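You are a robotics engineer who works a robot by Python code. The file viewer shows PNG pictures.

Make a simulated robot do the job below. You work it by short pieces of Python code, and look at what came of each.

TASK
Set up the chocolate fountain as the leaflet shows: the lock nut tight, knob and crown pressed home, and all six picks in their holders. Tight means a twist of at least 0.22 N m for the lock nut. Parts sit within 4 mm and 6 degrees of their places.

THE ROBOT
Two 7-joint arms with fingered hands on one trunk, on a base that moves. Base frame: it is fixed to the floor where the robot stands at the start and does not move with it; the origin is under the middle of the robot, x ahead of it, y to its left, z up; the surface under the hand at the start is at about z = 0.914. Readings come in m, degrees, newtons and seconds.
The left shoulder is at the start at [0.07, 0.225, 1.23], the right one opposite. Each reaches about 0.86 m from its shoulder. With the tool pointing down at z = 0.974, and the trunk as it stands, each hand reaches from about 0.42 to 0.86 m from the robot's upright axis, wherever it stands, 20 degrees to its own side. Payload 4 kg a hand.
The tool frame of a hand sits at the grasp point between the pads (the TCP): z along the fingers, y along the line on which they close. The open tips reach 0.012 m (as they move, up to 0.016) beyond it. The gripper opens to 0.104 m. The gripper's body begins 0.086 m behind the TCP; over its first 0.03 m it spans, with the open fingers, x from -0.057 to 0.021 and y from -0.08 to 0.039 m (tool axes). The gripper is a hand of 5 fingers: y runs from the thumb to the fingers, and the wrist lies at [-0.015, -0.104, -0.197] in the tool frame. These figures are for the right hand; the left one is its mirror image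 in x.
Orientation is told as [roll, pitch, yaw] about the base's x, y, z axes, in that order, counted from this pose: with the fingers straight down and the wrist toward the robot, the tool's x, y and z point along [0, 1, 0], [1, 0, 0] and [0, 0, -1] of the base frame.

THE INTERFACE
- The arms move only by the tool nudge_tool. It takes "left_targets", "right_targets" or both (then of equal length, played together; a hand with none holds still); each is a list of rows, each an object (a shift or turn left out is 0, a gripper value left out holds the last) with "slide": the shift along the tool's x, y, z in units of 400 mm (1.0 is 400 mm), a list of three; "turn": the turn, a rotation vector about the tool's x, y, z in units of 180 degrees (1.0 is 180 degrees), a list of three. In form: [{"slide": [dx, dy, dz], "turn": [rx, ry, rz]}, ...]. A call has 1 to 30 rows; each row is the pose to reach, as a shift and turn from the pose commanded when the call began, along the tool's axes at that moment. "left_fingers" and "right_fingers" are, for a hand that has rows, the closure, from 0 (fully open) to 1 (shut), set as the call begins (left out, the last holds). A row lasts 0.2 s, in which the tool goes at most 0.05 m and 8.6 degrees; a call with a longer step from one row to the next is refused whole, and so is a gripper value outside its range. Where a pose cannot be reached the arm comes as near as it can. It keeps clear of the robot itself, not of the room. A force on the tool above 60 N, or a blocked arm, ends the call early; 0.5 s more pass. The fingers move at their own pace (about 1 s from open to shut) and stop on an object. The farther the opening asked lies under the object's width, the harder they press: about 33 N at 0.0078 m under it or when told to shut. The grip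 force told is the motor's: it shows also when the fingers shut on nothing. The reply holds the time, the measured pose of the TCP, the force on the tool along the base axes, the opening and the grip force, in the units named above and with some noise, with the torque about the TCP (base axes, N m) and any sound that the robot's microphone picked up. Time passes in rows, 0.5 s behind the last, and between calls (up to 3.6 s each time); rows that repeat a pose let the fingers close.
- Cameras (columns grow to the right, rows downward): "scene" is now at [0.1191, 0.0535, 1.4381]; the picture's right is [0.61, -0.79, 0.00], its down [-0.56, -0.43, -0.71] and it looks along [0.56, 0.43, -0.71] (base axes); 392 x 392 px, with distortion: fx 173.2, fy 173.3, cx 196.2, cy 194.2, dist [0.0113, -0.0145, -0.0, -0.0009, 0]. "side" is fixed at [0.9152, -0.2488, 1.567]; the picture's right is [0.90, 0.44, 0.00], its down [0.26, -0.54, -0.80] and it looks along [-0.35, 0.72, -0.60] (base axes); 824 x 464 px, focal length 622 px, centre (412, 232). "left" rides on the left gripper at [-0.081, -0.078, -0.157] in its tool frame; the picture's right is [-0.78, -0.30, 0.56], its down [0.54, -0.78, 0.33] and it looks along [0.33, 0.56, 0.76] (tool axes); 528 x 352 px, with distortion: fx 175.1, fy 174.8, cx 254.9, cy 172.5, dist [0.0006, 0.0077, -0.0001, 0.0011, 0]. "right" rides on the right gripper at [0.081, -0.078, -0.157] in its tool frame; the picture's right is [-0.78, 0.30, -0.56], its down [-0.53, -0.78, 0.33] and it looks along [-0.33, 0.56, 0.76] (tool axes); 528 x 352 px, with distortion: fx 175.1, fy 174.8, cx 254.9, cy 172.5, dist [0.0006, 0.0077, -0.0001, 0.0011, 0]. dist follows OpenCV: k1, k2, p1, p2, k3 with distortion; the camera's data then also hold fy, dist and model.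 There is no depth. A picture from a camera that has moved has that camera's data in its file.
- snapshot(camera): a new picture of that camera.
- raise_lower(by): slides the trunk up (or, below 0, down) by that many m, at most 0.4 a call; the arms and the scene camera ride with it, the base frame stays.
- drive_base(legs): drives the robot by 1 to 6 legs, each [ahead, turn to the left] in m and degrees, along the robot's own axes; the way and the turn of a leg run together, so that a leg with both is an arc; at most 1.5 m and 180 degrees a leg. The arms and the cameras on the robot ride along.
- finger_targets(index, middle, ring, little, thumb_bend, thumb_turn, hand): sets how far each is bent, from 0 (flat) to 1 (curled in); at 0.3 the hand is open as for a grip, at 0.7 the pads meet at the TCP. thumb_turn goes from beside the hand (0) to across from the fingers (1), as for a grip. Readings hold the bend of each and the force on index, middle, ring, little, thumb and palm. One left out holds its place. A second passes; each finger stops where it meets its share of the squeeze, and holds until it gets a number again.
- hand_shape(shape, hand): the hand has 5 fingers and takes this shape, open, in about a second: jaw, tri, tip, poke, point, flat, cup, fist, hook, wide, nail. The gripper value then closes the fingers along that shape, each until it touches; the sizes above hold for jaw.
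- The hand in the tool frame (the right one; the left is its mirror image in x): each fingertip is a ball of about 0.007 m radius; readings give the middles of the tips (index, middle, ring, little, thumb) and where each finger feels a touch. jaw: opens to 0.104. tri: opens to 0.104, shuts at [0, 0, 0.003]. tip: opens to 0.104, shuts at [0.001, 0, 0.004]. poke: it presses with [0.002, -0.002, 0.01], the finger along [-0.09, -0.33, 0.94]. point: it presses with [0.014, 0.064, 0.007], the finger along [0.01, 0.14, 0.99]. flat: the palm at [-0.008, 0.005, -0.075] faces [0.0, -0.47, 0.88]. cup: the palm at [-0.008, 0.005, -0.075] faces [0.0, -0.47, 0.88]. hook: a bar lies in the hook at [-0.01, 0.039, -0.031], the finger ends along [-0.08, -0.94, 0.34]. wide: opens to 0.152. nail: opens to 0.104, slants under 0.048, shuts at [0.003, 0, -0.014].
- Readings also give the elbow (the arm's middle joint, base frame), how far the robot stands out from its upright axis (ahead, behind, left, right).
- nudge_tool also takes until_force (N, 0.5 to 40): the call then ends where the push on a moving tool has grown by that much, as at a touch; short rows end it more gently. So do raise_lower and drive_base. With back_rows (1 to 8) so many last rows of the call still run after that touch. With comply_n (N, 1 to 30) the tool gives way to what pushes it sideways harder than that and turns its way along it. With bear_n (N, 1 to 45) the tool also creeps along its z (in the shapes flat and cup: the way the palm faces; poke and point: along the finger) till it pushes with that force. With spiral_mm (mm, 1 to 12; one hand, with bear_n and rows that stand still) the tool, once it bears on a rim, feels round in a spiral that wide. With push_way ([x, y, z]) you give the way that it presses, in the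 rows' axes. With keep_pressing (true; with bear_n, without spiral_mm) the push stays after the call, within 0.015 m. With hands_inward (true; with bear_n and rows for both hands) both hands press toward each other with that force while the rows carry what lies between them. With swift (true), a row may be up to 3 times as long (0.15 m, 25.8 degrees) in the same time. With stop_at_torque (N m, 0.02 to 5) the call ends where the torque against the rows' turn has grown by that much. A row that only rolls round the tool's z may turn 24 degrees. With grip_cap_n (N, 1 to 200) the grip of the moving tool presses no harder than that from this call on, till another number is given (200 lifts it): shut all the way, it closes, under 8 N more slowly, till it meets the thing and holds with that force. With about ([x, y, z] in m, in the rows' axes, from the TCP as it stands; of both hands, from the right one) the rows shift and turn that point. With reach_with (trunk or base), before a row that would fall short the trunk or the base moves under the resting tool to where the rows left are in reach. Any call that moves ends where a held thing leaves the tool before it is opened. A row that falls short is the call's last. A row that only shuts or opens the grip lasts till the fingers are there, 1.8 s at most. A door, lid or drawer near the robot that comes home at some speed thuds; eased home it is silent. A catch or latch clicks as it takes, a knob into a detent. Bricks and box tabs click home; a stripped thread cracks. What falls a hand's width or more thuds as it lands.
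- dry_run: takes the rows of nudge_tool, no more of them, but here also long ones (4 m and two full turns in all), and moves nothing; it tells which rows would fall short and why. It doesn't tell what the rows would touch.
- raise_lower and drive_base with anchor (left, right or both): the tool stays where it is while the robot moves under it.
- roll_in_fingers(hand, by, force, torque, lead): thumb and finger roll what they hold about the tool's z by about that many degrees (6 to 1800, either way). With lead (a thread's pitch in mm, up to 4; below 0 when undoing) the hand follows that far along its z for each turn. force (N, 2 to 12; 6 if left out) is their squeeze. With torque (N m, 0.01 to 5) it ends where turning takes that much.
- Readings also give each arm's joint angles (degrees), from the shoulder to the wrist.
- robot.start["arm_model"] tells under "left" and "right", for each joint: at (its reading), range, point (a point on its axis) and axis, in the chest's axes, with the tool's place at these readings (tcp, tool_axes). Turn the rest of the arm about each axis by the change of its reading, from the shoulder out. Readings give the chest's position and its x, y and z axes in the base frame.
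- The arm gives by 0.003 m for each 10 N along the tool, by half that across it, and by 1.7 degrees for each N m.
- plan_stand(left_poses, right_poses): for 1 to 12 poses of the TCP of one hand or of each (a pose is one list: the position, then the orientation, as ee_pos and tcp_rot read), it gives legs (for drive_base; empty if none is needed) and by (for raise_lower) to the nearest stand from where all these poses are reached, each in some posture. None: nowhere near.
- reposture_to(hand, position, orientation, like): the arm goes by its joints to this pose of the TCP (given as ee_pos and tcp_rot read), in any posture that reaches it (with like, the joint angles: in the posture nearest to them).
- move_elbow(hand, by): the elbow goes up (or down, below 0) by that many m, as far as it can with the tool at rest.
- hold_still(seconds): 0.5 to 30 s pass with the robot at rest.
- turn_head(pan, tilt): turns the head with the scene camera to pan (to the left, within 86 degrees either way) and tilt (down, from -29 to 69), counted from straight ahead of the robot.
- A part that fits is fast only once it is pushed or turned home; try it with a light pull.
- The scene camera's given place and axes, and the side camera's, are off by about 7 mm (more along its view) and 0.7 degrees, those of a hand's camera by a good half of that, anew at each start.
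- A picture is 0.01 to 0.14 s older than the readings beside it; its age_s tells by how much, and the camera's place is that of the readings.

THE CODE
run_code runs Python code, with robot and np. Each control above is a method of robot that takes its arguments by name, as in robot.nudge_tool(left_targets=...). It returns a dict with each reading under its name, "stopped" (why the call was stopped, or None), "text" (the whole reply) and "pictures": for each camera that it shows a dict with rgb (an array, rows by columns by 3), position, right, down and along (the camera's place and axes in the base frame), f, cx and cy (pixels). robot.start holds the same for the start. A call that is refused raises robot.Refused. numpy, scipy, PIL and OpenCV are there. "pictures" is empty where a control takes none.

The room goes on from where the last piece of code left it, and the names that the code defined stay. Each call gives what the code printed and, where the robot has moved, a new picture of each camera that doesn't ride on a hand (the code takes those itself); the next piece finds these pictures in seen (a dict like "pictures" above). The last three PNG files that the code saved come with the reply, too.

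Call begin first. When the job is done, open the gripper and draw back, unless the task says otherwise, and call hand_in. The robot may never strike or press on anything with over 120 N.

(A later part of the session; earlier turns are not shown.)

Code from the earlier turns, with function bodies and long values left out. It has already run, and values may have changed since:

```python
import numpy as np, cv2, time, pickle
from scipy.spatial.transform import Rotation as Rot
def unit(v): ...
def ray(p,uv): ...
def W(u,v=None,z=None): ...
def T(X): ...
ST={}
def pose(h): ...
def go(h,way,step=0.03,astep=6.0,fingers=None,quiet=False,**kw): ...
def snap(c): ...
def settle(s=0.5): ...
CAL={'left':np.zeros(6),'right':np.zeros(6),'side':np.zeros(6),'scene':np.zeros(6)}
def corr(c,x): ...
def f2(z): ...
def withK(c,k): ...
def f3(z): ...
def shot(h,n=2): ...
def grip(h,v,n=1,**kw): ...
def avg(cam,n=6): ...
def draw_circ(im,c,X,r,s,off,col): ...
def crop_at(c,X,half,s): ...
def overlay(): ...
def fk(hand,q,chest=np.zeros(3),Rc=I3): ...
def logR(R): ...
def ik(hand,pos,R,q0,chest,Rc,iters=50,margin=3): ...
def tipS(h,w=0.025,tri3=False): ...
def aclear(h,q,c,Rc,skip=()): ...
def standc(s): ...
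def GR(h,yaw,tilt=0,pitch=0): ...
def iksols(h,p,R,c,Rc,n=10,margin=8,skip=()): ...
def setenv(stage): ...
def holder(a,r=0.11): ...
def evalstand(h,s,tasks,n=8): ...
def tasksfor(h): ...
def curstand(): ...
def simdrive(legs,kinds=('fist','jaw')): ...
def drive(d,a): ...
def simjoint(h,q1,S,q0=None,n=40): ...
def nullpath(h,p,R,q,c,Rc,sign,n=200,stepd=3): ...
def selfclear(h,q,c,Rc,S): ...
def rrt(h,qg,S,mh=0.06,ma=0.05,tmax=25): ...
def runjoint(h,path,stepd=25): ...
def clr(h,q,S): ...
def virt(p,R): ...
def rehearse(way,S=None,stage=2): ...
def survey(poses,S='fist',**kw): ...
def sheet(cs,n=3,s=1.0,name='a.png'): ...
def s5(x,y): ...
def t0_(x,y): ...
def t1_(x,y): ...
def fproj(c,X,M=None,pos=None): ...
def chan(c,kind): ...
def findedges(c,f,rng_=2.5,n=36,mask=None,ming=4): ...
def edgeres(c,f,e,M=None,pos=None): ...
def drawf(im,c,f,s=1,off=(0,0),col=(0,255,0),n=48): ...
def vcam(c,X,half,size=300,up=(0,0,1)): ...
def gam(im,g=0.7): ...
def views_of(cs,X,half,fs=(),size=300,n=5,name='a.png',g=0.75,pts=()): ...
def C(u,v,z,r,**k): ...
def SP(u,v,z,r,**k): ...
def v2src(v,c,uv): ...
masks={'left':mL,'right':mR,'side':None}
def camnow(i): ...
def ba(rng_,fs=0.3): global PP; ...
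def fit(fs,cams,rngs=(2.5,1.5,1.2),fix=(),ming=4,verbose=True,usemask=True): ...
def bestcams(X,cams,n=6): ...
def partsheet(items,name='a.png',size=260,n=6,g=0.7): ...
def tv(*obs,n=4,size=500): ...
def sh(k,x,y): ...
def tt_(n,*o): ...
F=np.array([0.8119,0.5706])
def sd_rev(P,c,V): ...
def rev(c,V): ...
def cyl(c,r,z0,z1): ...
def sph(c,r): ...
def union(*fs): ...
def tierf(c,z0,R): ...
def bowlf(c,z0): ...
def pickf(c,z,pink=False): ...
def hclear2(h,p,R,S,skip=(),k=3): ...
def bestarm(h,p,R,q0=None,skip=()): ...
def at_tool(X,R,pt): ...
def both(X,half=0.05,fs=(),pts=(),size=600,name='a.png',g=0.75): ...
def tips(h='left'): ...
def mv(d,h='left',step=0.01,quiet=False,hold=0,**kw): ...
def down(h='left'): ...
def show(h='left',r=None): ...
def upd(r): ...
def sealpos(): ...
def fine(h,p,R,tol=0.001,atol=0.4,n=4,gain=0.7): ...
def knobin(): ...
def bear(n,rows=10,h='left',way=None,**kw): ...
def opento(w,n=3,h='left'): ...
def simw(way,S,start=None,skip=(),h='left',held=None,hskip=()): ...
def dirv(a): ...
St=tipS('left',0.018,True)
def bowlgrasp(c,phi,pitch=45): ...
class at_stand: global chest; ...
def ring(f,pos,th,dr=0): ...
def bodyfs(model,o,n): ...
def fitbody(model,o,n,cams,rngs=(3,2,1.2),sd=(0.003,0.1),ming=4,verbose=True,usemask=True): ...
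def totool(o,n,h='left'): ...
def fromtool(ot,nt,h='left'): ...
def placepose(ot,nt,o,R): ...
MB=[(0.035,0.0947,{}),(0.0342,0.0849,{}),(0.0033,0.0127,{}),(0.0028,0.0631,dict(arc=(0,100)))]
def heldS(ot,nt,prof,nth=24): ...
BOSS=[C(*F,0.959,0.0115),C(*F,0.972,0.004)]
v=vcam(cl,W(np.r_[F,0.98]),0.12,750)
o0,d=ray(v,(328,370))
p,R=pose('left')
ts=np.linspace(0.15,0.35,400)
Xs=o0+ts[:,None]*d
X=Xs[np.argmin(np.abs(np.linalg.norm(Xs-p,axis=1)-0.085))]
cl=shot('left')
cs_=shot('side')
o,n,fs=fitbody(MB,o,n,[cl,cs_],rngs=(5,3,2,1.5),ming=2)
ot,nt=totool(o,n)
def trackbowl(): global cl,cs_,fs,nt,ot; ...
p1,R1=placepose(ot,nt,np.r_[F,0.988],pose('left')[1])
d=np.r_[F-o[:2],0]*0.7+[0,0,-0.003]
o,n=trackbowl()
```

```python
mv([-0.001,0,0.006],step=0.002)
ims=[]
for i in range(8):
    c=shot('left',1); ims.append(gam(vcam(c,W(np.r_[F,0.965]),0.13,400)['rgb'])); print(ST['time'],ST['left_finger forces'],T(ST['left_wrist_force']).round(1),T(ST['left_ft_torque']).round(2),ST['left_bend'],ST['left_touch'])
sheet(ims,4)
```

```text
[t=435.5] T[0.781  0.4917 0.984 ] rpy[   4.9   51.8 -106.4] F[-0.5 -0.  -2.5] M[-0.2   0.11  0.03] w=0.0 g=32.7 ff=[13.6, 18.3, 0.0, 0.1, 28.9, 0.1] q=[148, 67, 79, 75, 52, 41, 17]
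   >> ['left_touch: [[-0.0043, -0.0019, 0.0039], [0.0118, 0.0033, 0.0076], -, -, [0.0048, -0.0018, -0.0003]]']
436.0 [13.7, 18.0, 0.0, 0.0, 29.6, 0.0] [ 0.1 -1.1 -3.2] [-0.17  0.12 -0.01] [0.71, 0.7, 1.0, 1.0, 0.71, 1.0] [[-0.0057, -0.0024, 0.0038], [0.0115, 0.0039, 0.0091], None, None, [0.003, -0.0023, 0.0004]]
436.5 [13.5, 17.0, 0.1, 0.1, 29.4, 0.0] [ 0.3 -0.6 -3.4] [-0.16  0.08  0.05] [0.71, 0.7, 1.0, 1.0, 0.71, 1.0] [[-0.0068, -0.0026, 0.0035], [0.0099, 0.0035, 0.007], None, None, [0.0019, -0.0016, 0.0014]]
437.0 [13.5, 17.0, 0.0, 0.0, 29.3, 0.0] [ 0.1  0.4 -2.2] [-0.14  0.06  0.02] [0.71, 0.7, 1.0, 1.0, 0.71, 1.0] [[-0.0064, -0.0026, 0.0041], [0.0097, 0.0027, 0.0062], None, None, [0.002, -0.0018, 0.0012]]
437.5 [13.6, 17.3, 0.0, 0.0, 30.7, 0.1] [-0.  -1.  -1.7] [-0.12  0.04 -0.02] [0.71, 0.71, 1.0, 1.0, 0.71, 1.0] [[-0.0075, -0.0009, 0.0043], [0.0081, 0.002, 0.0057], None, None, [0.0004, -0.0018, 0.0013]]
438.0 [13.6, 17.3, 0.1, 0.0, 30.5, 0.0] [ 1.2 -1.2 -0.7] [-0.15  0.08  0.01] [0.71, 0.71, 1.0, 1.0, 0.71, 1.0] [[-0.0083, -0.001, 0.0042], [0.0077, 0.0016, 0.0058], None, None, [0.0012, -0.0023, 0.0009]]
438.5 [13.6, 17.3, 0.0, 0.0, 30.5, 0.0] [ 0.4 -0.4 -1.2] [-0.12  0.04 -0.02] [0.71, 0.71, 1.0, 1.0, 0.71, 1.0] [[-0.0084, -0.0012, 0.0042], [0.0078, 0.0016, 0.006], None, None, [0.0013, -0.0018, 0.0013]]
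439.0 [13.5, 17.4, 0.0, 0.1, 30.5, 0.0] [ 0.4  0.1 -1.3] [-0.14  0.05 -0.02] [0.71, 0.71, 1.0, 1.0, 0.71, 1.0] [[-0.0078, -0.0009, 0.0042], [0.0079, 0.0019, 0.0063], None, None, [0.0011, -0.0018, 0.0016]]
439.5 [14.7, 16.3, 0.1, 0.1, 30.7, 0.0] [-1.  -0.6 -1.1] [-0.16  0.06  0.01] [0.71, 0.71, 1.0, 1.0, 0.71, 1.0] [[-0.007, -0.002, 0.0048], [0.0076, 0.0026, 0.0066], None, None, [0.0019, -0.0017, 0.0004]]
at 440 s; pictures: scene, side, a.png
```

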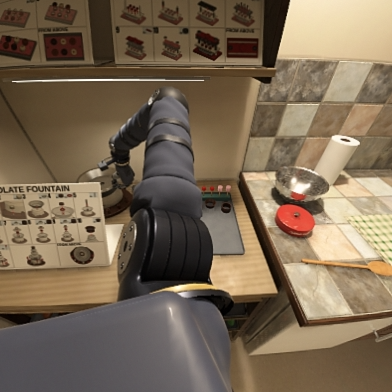

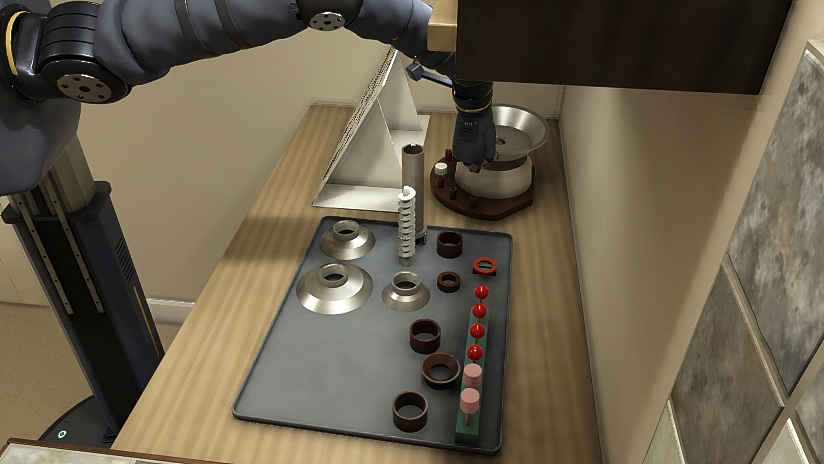

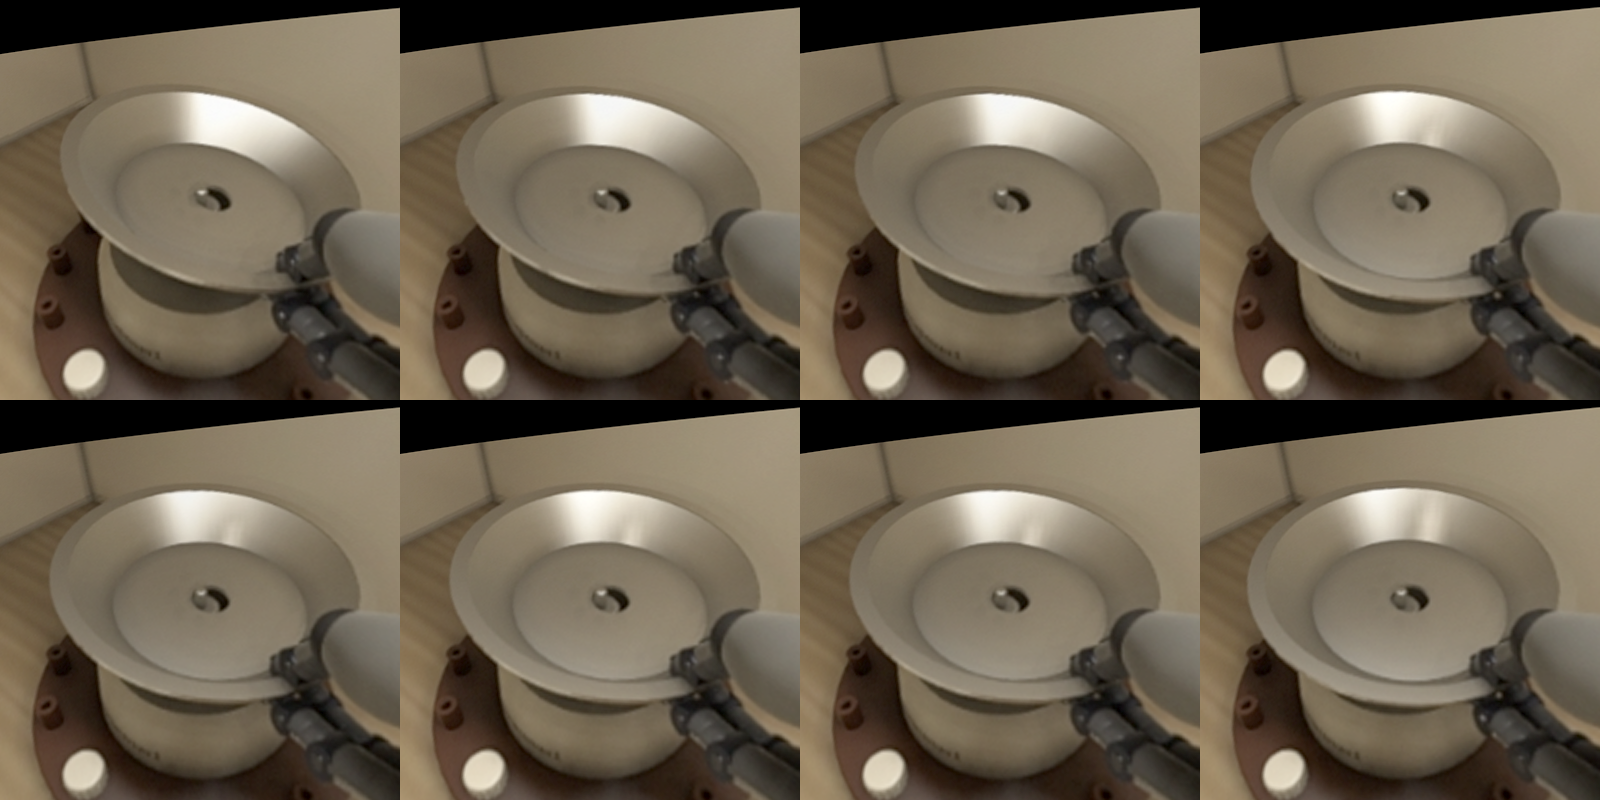

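```python
def holepos(z=0.9625,guess=None):
    c=shot('left',1); best=None
    for du in(-0.004,0,0.004,0.007):
      for dv in (-0.003,0.002):
        f=[C(F[0]+du,F[1]+dv,z,0.0127,pol=-1)]
        try: fit(f,[c],rngs=(2.5,1.5),fix=[(0,2),(0,3)],verbose=False,ming=2)
        except Exception: continue
        e=findedges(c,f[0],1.0,48,None,3); sc=0 if e is None else (np.abs(edgeres(c,f[0],e))<0.5).sum()
        if best is None or sc>best[0]: best=(sc,f)
    return c,best[1],best[0]
ims=[]
for i in range(4):
    c,f,sc=holepos(); d=F-f[0]['x'][:2]; print(ST['time'],d*1000,sc,T(ST['left_wrist_force']).round(1))
    v=vcam(c,W(np.r_[F,0.96]),0.05,400); im=gam(v['rgb']); drawf(im,v,f[0]); drawf(im,v,BOSS[0],col=(255,255,0)); ims.append(im)
    if np.linalg.norm(d)<0.001 or i==3: break
    mv(np.r_[d*0.6,0],step=0.001,quiet=True)
sheet(ims,4); show()
```

```text
440.1 [-2.2827  1.2622] 36 [ 0.8  0.1 -2.5]
441.3 [ 5.2209 -3.7054] 18 [ 2.9 -0.7 -1.6]
443.1 [ 4.7181 -0.3422] 29 [-0.3  1.  -2.5]
444.7 [-1.7685  2.658 ] 15 [-1.8  0.5 -2.4]
[t=444.7] T[0.7844 0.49   0.984 ] rpy[   4.6   51.6 -106.3] F[-1.8  0.5 -2.4] M[-0.18  0.1   0.18] w=0.0 g=32.8 ff=[16.9, 16.3, 0.0, 0.0, 28.9, 0.0] q=[147, 68, 80, 74, 52, 42, 19]
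   >> ['left_touch: [[0.0001, -0.001, 0.0037], [0.0107, 0.0031, 0.0072], -, -, [0.0093, -0.0028, -0.001]]']
at 445 s; pictures: scene, side, a.png
```

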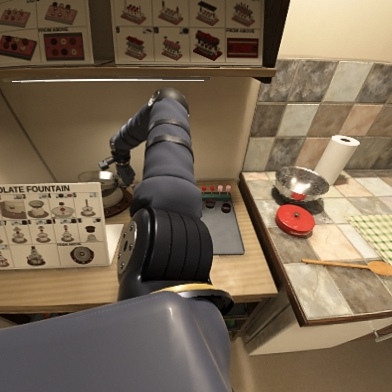

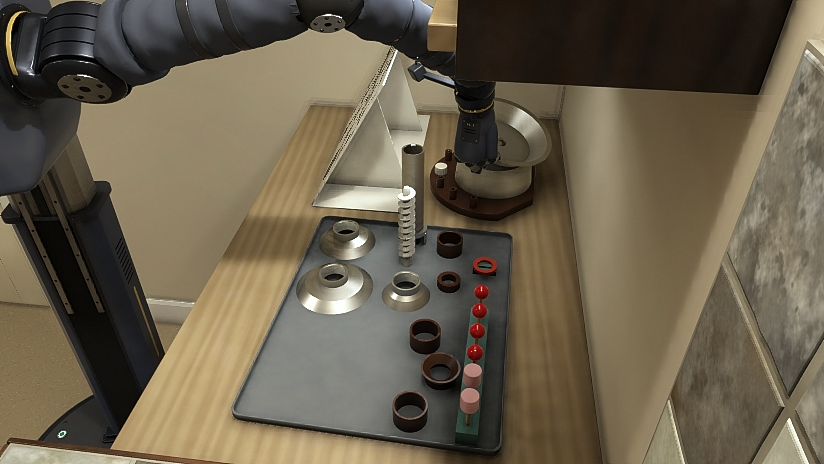

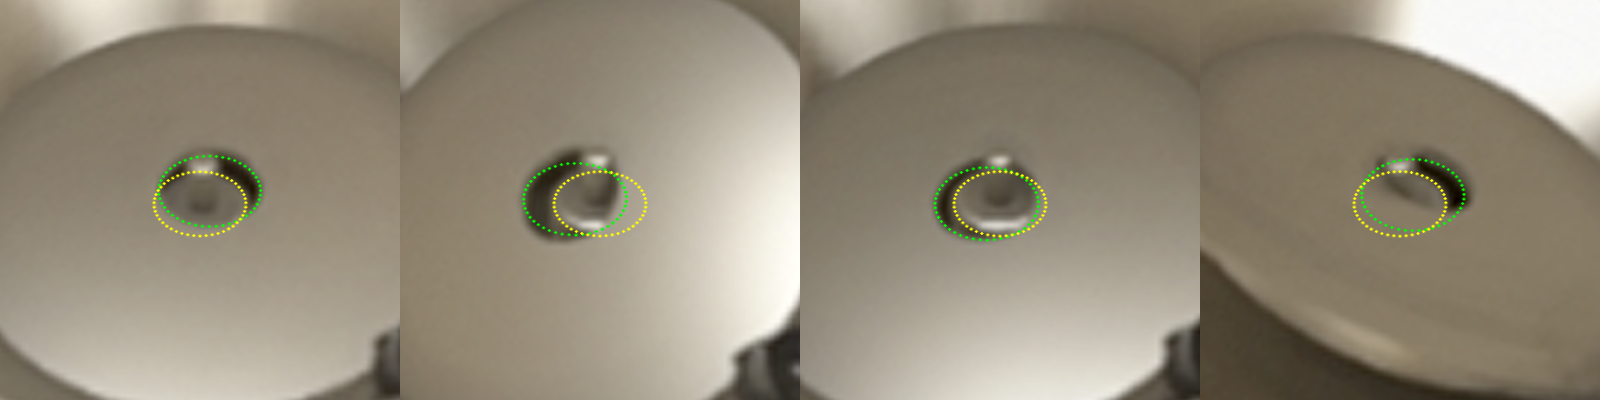

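```python
ims=[]
def peek():
    c=shot('left',1); ims.append(gam(vcam(c,W(np.r_[F,0.965]),0.13,400)['rgb'])); print(ST['time'],ST['left_finger forces'],T(ST['left_wrist_force']).round(1),ST['left_bend'],ST['left_fingertips'][0],ST['left_fingertips'][1],ST['left_fingertips'][4])
settle(3); peek(); peek()
r=upd(robot.finger_targets(index=0.735,middle=0.735,thumb_bend=0.8,hand='left')); show()
peek(); peek()
for i in range(4): mv([0,0,0],quiet=True,hold=3); peek()
sheet(ims,4)
```

```text
448.2 [14.4, 16.0, 0.1, 0.1, 28.4, 0.0] [ 0.2 -0.4 -0.8] [0.71, 0.71, 1.0, 1.0, 0.71, 1.0] [-0.0072, 0.003, 0.0032] [0.0086, 0.006, 0.0028] [0.0027, -0.0041, 0.0022]
448.7 [14.3, 15.8, 0.0, 0.1, 28.9, 0.0] [-0.7 -0.4 -0.8] [0.71, 0.71, 1.0, 1.0, 0.71, 1.0] [-0.0072, 0.003, 0.0032] [0.0105, 0.0067, 0.0027] [0.002, -0.0048, 0.0026]
[t=449.6] T[0.7864 0.4892 0.9841] rpy[   4.6   52.  -106.9] F[ 3.1 -0.4 -0.9] M[-0.05  0.1  -0.13] w=0.0 g=13.4 ff=[3.6, 10.3, 0.1, 0.0, 13.0, 0.0] q=[147, 68, 80, 74, 52, 41, 18]
   >> ['left_touch: [[-0.003, 0.0041, 0.0035], [0.0072, -0.0012, 0.0066], -, -, [-0.007, 0.0006, -0.0005]]']
450.2 [3.7, 10.5, 0.1, 0.1, 13.3, 0.0] [ 2.4 -1.3 -0.1] [0.7, 0.73, 1.0, 1.0, 0.71, 0.99] [-0.0037, 0.0085, 0.002] [0.0107, 0.0021, -0.0022] [-0.0086, -0.003, 0.0004]
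450.7 [3.5, 10.5, 0.0, 0.0, 13.1, 0.0] [ 2.6 -1.2 -0.5] [0.7, 0.73, 1.0, 1.0, 0.71, 0.99] [-0.0037, 0.0085, 0.002] [0.0107, 0.0021, -0.0022] [-0.0086, -0.003, 0.0004]
452.0 [3.4, 10.6, 0.0, 0.1, 13.2, 0.0] [ 2.4 -1.8  0.8] [0.7, 0.73, 1.0, 1.0, 0.71, 0.99] [-0.0037, 0.0085, 0.002] [0.0107, 0.0021, -0.0022] [-0.0086, -0.003, 0.0004]
453.4 [3.5, 10.7, 0.0, 0.1, 13.3, 0.0] [ 2.2 -1.2  0. ] [0.7, 0.73, 1.0, 1.0, 0.71, 0.99] [-0.0037, 0.0085, 0.002] [0.0107, 0.0021, -0.0022] [-0.0086, -0.003, 0.0004]
454.8 [3.5, 10.5, 0.0, 0.0, 13.3, 0.0] [ 2.  -0.8  0.1] [0.7, 0.73, 1.0, 1.0, 0.71, 0.99] [-0.0037, 0.0085, 0.002] [0.0107, 0.0021, -0.0022] [-0.0086, -0.003, 0.0004]
456.2 [3.5, 10.6, 0.1, 0.0, 13.1, 0.1] [ 1.  -1.   0.1] [0.7, 0.73, 1.0, 1.0, 0.71, 0.99] [-0.0037, 0.0085, 0.002] [0.0107, 0.0021, -0.0022] [-0.0086, -0.003, 0.0004]
at 456 s; pictures: scene, side, a.png
```

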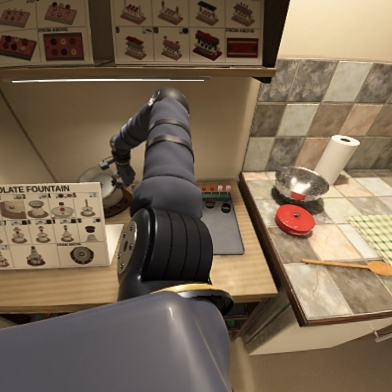

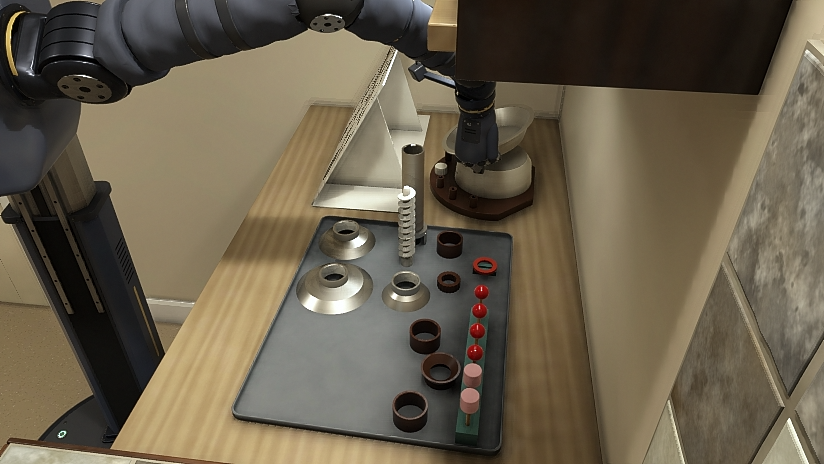

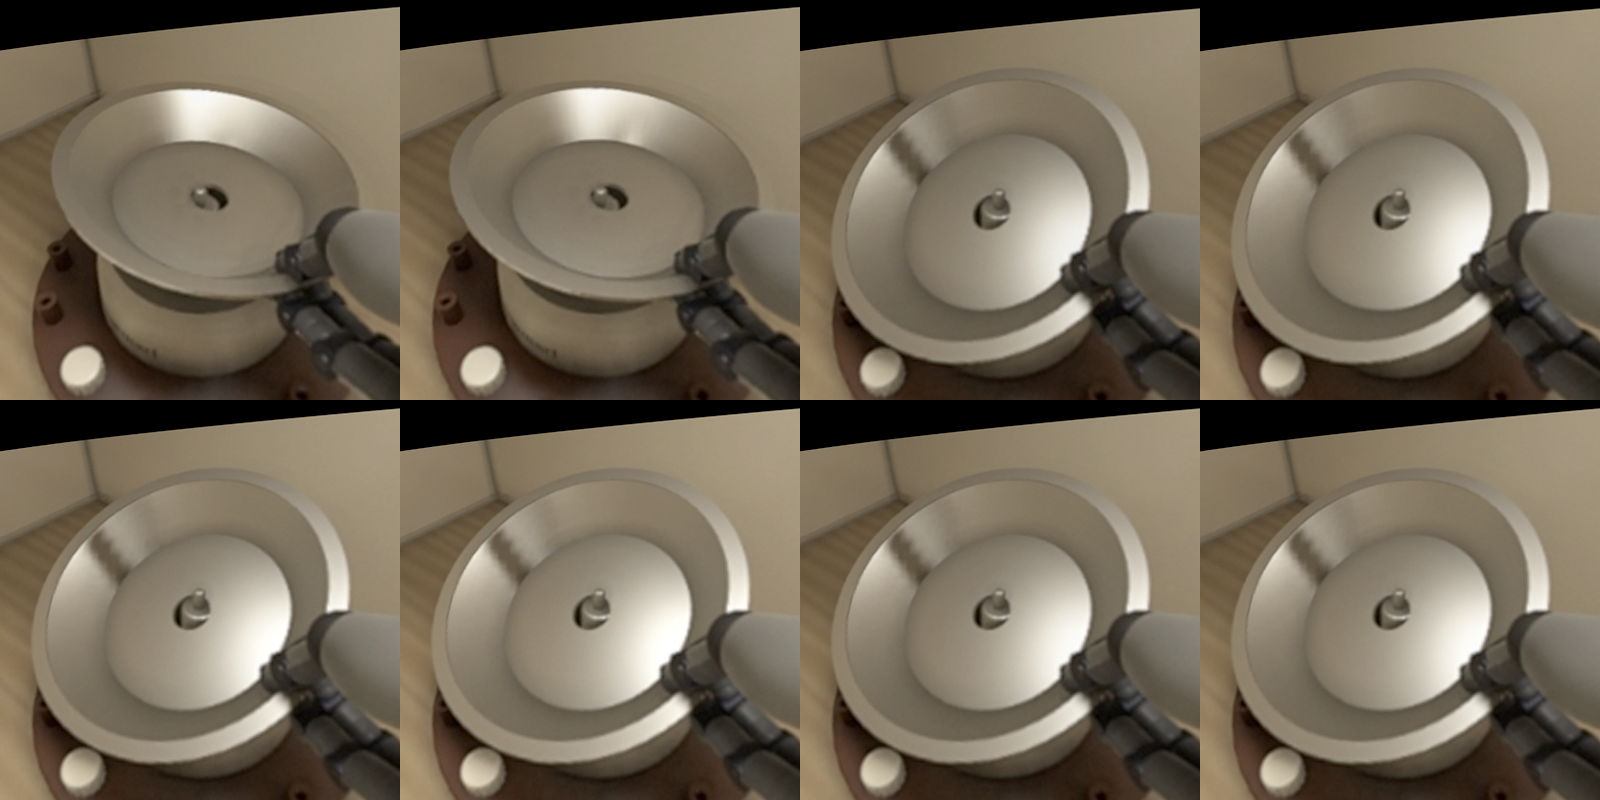

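```python
def multifit(model,o,ns,cams,**kw):
    best=None
    for n0 in ns:
        try: oo,nn,fs=fitbody(model,o,n0,cams,verbose=False,**kw)
        except Exception: continue
        sc=0
        for c in cams:
            for f in fs:
                e=findedges(c,f,1.0,48,masks.get(c['hand']),2)
                if e is not None: sc+=(np.abs(edgeres(c,f,e))<0.5).sum()
        if best is None or sc>best[0]: best=(sc,oo,nn,fs)
    print('score',best[0],best[1].round(4),'lean',np.degrees(np.arctan(best[2][:2]/best[2][2])).round(1)); return best[1:]
cl=shot('left'); cs_=shot('side')
o,n,fs=multifit(MB,[0.809,0.571,0.955],[(a,b,1) for a in(-0.5,-0.4,-0.3) for b in(-0.1,0.05,0.2)],[cl,cs_],rngs=(6,4,2,1.5),sd=(0.005,0.2),ming=2); ot,nt=totool(o,n)
views_of([cl,cs_],np.r_[F,0.96],0.12,fs+BOSS,800,2)
```

```text
score 206 [0.8053 0.5711 0.9565] lean [-22.8   3. ]
at 457 s; pictures: scene, side, a.png
```

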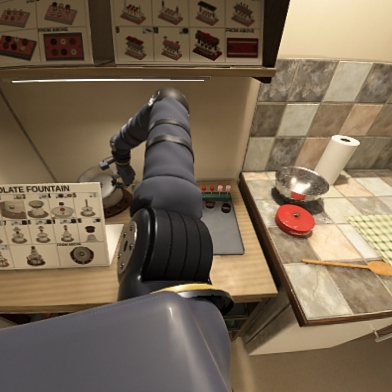

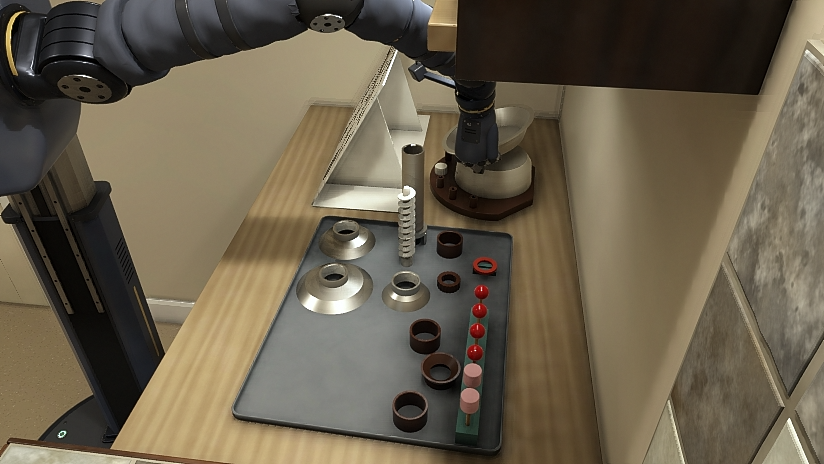

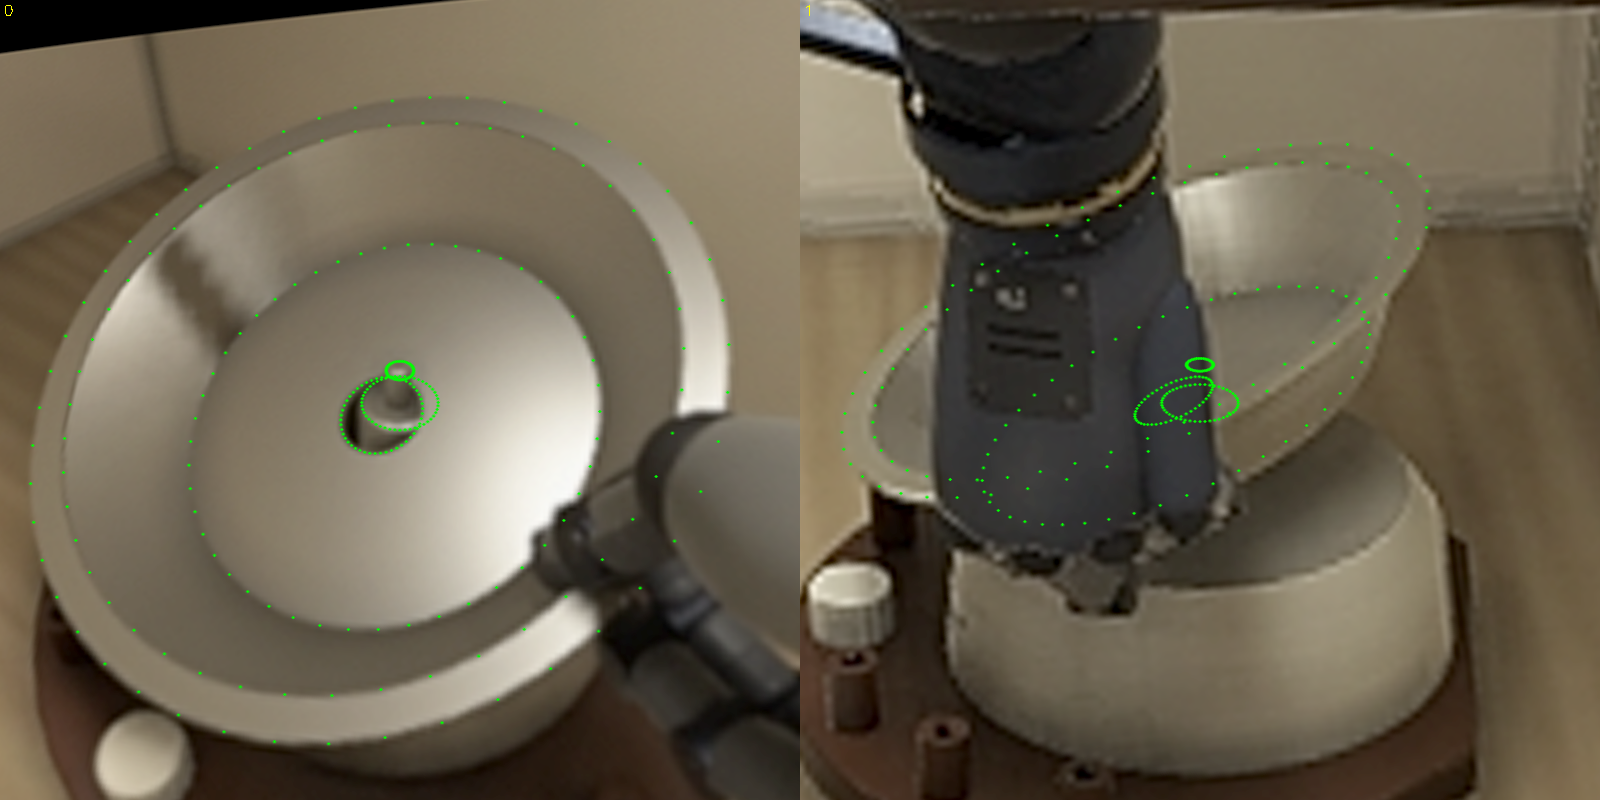

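```python
def aimbody(o_new,lean_new,ot,nt,h='left'):
    p,R=pose(h); a=R@nt; b=W(unit([np.tan(np.radians(lean_new[0])),np.tan(np.radians(lean_new[1])),1])); ax=np.cross(a,b); s=np.linalg.norm(ax)
    R2=Rot.from_rotvec(ax/s*np.arcsin(s)).as_matrix()@R; return W(o_new)-R2@ot,R2
simw([aimbody([0.8105,0.5706,0.957],(-17,2),ot,nt),aimbody([0.8125,0.5706,0.955],(-8,1),ot,nt),aimbody([0.812,0.5706,0.945],(-2,0),ot,nt),aimbody([0.812,0.5706,0.932],(0,0),ot,nt)],St)
go('left',aimbody([0.8108,0.5706,0.957],(-17,2),ot,nt),step=0.002,astep=1,until_force=6)
o,n=trackbowl(); views_of([cl,cs_],np.r_[F,0.955],0.06,fs+BOSS,600,2); show()
```

```text
[0.794 0.488 0.985] hand (0.039, 'dome', 28) arm (0.0684, 'shelf') obj (9,) err 0.0 [142, 71, 83, 65, 44, 49, 27] min|q6| 45
[0.801 0.488 0.984] hand (0.0382, 'dome', 36) arm (0.072, 'shelf') obj (9,) err 0.0 [137, 77, 86, 51, 35, 62, 35] min|q6| 53
[0.803 0.487 0.974] hand (0.0305, 'dome', 36) arm (0.0736, 'back') obj (9,) err 0.0001 [135, 83, 92, 38, 27, 71, 42] min|q6| 67
[0.804 0.487 0.961] hand (0.0232, 'dome', 36) arm (0.066, 'back') obj (9,) err 0.0 [135, 87, 96, 30, 21, 75, 45] min|q6| 73
[t=458.7] T[0.7944 0.4891 0.9844] rpy[  -4.    51.1 -113.6] F[ 0.4 -0.4 -0.3] M[-0.05  0.1  -0.07] w=0.0 g=12.2 ff=[3.8, 8.9, 0.0, 0.1, 12.3, 0.1] q=[142, 70, 83, 66, 45, 48, 26]
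   >> ['left_touch: [[-0.0046, 0.0041, 0.0037], [0.0057, -0.0044, 0.0039], -, -, [-0.0071, 0.0014, 0.0009]]']
body [0.8056 0.5722 0.9561] lean deg (u,v) [-22.5   1.8] n 270 med 0.3
[t=459.2] T[0.7948 0.489  0.9848] rpy[  -4.4   51.1 -113.9] F[0.7 0.1 0.2] M[-0.04  0.1  -0.13] w=0.0 g=13.2 ff=[3.5, 9.3, 0.1, 0.0, 12.6, 0.0] q=[142, 70, 83, 66, 44, 49, 26]
   >> ['left_touch: [[-0.0048, 0.0036, 0.003], [0.0059, -0.0037, 0.0039], -, -, [-0.0069, 0.0008, -0.0002]]']
at 459 s; pictures: scene, side, a.png
```

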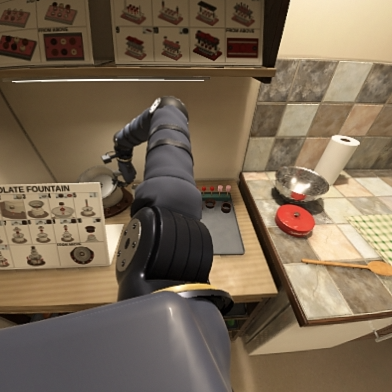

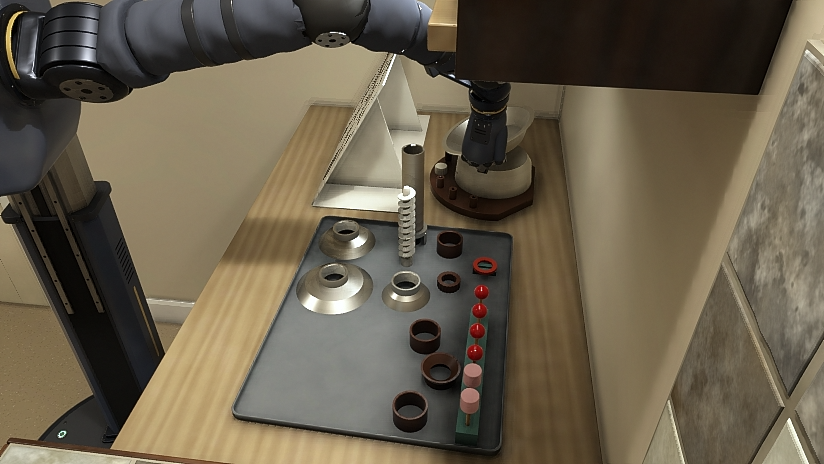

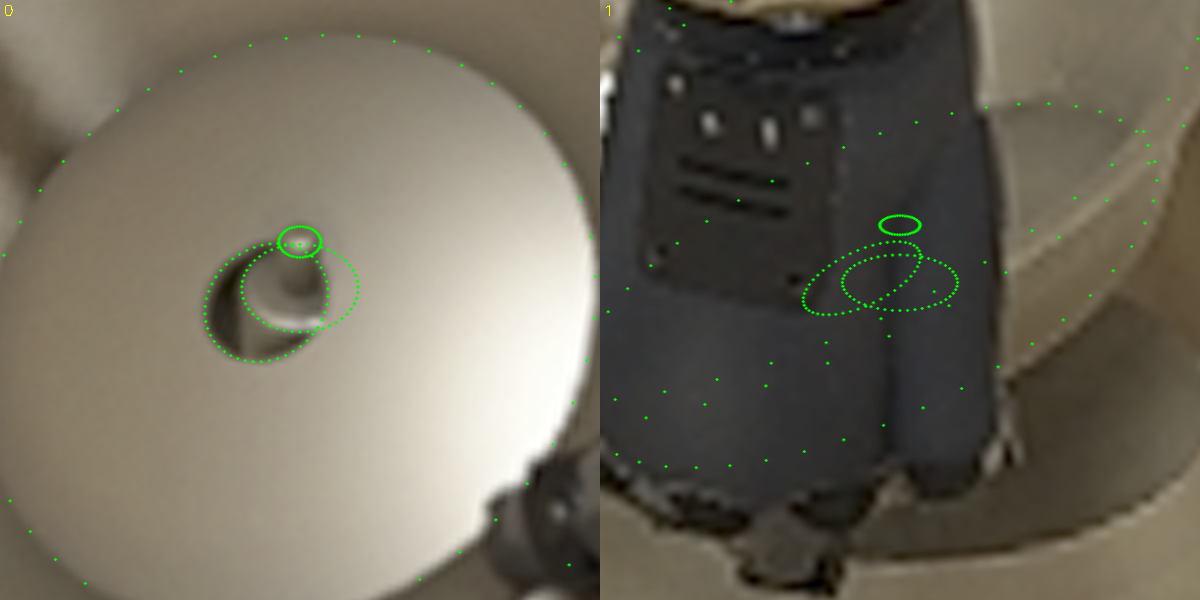

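```python
def ft(**k):
    r=upd(robot.finger_targets(hand='left',**k)); print(k,ST['left_finger forces'],ST['left_bend'],'tips',ST['left_fingertips'][0],ST['left_fingertips'][1],ST['left_fingertips'][4],'F',T(ST['left_wrist_force']).round(1),'M',T(ST['left_ft_torque']).round(2)); return r
ims=[]
ft(index=0.715,middle=0.72,thumb_turn=1.0); peek()
ft(index=0.715,middle=0.712,thumb_bend=0.8); peek()
ft(index=0.72); peek()
sheet(ims,3)
```

```text
{'index': 0.715, 'middle': 0.72, 'thumb_turn': 1.0} [9.7, 7.5, 0.1, 0.0, 16.7, 0.1] [0.63, 0.72, 1.0, 1.0, 0.7, 1.0] tips [-0.0092, 0.0116, 0.0058] [0.0093, 0.0037, 0.0005] [-0.0064, -0.0025, 0.0001] F [ 0.4 -0.7 -1.3] M [-0.17 -0.   -0.03]
461.0 [10.5, 9.1, 0.1, 0.0, 19.0, 0.1] [ 0.2 -0.5 -1.1] [0.63, 0.73, 1.0, 1.0, 0.69, 1.0] [-0.0111, 0.0114, 0.0052] [0.0108, -0.0004, -0.0026] [-0.0059, -0.003, 0.0]
{'index': 0.715, 'middle': 0.712, 'thumb_bend': 0.8} [4.2, 2.8, 0.1, 0.0, 7.1, 0.1] [0.61, 0.7, 1.0, 1.0, 0.75, 1.0] tips [-0.0039, 0.0167, 0.0055] [0.012, 0.0075, 0.0034] [-0.0031, 0.003, -0.0006] F [ 0.5  1.4 -0.2] M [-0.04  0.01 -0.02]
462.8 [2.9, 2.4, 0.1, 0.1, 6.0, 0.0] [ 0.1  1.9 -0.7] [0.61, 0.69, 1.0, 1.0, 0.75, 1.0] [-0.0012, 0.0181, 0.0038] [0.0125, 0.0088, 0.0028] [-0.0024, 0.0049, -0.0016]
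{'index': 0.72} [9.4, 2.6, 0.0, 0.0, 11.9, 0.0] [0.61, 0.7, 1.0, 1.0, 0.72, 1.0] tips [-0.0044, 0.0176, 0.0065] [0.0131, 0.0086, 0.0024] [-0.0041, 0.0039, 0.0001] F [ 1.   0.6 -1.5] M [-0.08 -0.04 -0.01]
464.1 [9.6, 2.9, 0.1, 0.1, 12.3, 0.1] [ 0.8  0.9 -1. ] [0.61, 0.7, 1.0, 1.0, 0.72, 1.0] [-0.0044, 0.0176, 0.0065] [0.0131, 0.0086, 0.0024] [-0.0042, 0.0049, 0.0004]
at 464 s; pictures: scene, side, a.png
```

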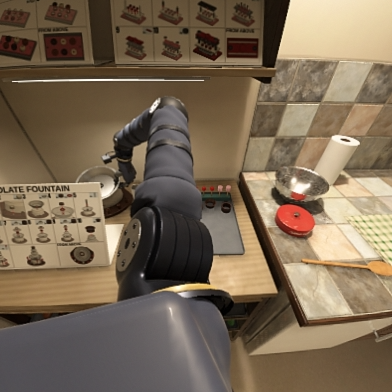

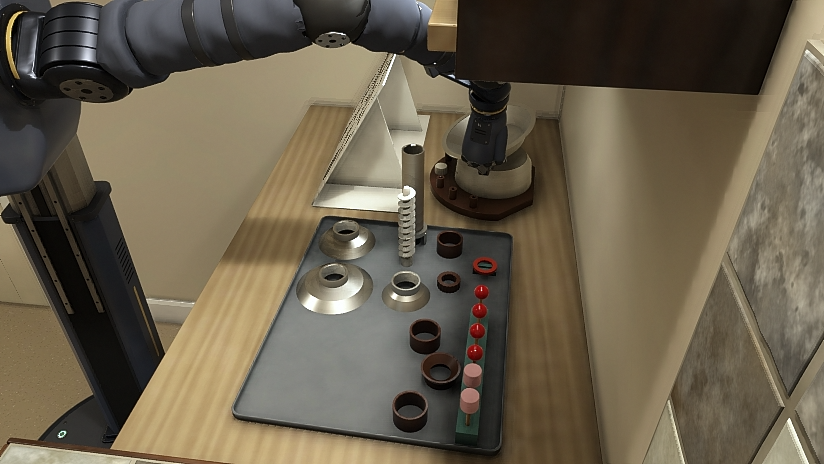

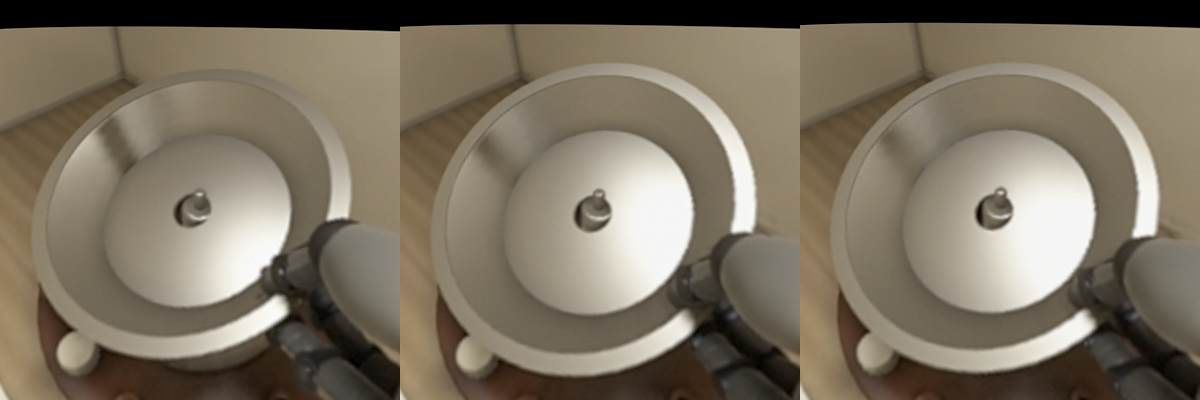

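```python
ims=[]
grip('left',1.0,3,grip_cap_n=200); show(); peek()
mv([0,0,0.003],quiet=True); 
for i in range(3): settle(1); peek()
sheet(ims,4)
```

```text
[t=465.2] T[0.794  0.4896 0.985 ] rpy[  -4.1   50.6 -113.6] F[ 1.2  0.4 -2. ] M[-0.14  0.02 -0.09] w=0.001 g=33.0 ff=[18.1, 10.9, 0.1, 0.1, 28.3, 0.0] q=[142, 71, 83, 66, 45, 49, 26]
   >> ['left_touch: [[-0.0071, 0.0098, 0.0048], [0.0063, 0.0027, 0.0088], -, -, [-0.0043, 0.006, -0.0007]]']
465.7 [18.1, 11.1, 0.1, 0.1, 28.3, 0.0] [ 1.7 -0.  -0.9] [0.64, 0.71, 1.0, 1.0, 0.73, 1.0] [-0.0058, 0.0137, 0.0051] [0.0098, 0.0059, 0.0014] [-0.0058, 0.0031, -0.0008]
467.7 [17.2, 15.8, 0.0, 0.1, 29.9, 0.0] [ 2.6 -1.  -1.1] [0.66, 0.71, 1.0, 1.0, 0.73, 0.99] [-0.0014, 0.0122, 0.0032] [0.0098, 0.0059, 0.0014] [-0.0069, 0.0034, 0.0004]
469.2 [21.3, 16.7, 0.1, 0.0, 36.2, 0.1] [ 3.7 -1.  -2.5] [0.64, 0.71, 1.0, 1.0, 0.73, 0.97] [-0.0092, 0.0125, 0.0056] [0.0079, 0.0051, 0.0024] [-0.0113, 0.0034, 0.0007]
470.7 [22.2, 13.2, 0.1, 0.1, 34.7, 0.0] [ 2.2 -1.2 -2. ] [0.63, 0.71, 1.0, 1.0, 0.74, 0.97] [-0.0115, 0.0147, 0.0051] [0.0092, 0.0051, 0.002] [-0.0097, 0.0033, 0.0006]
at 471 s; pictures: scene, side, a.png
```

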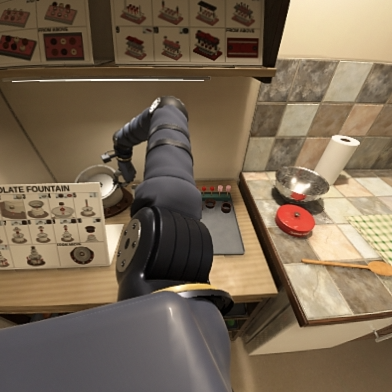

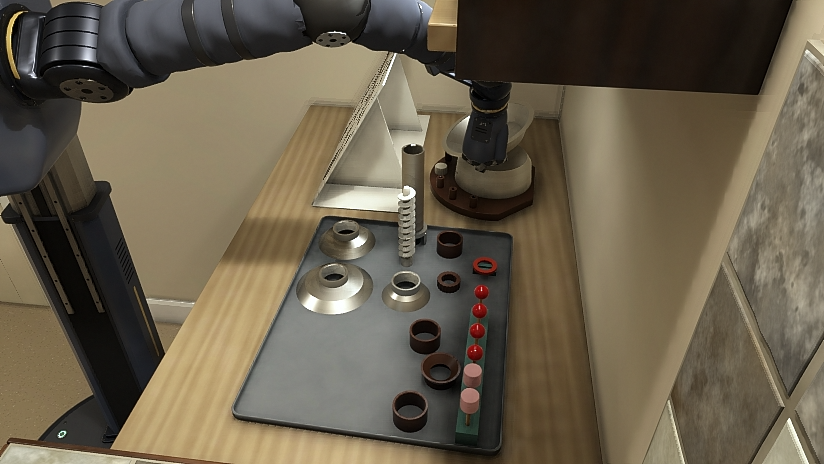

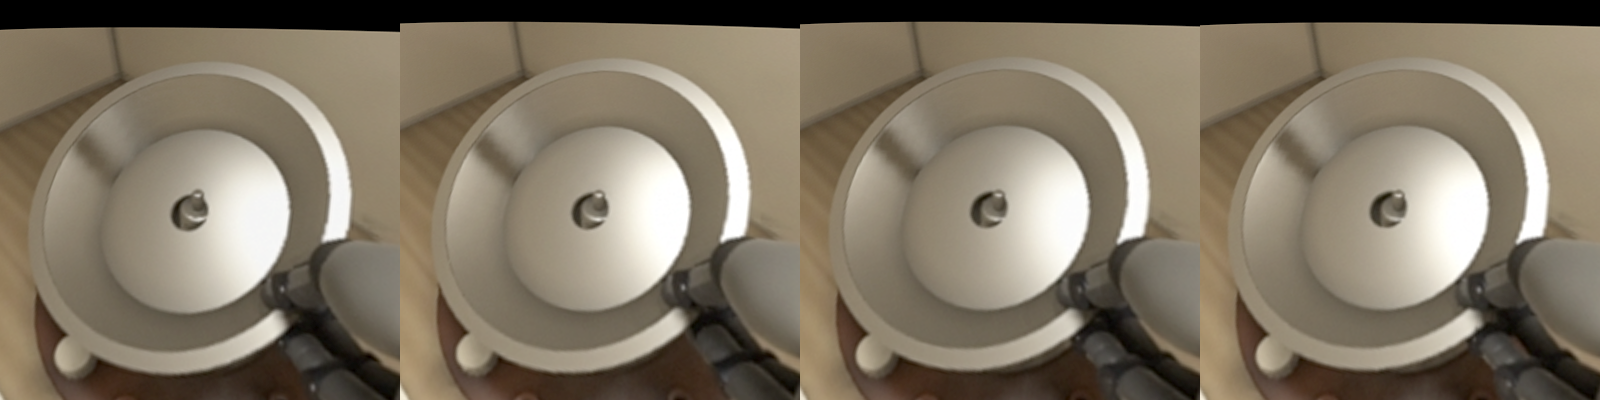

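```python
mv([0,0,-0.003],quiet=True); ims=[]
opento(0.012); peek(); opento(0.03); peek(); show()
p,R=pose('left'); go('left',(p-R[:,2]*0.045,R),step=0.004,until_force=2.5); 
cl=shot('left'); cs_=shot('side')
o,n,fs=multifit(MB,[0.807,0.569,0.956],[(a,b,1) for a in(-0.45,-0.3,-0.1) for b in(-0.35,-0.2,0.0)],[cl,cs_],rngs=(6,4,2,1.5),sd=(0.005,0.2),ming=2)
views_of([cl,cs_],np.r_[F,0.96],0.13,fs+BOSS,800,2); sheet(ims,2,1,'b.png')
```

```text
473.5 [0.2, 0.1, 0.0, 0.0, 0.0, 0.1] [-0.5  0.7 -0.9] [0.65, 0.66, 0.95, 0.97, 0.65, 1.0] [-0.008, 0.0137, 0.0041] [0.0089, 0.0141, 0.0039] [0.0001, -0.0138, 0.0031]
475.2 [0.0, 0.0, 0.0, 0.0, 0.0, 0.0] [-0.8  0.6 -0.3] [0.59, 0.59, 0.95, 0.97, 0.59, 1.0] [-0.0082, 0.0219, 0.0037] [0.0084, 0.0212, 0.0034] [0.0003, -0.0231, 0.0029]
[t=475.2] T[0.7932 0.4876 0.9852] rpy[  -4.1   50.6 -113.5] F[-0.8  0.6 -0.3] M[0.02 0.03 0.  ] w=0.0296 g=0.0 ff=[0.0, 0.0, 0.0, 0.0, 0.0, 0.0] q=[142, 71, 83, 65, 45, 49, 26]
[t=478.5] T[0.7836 0.4568 1.0132] rpy[  -4.1   50.6 -113.5] F[ 0.4  0.4 -0.1] M[-0.02 -0.02 -0.01] w=0.0296 g=0.2 ff=[0.0, 0.0, 0.0, 0.0, 0.0, 0.1] q=[140, 63, 85, 74, 44, 48, 27]
score 208 [0.8056 0.5718 0.9551] lean [-21.9   1.4]
at 480 s; pictures: scene, side, a.png, b.png
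```

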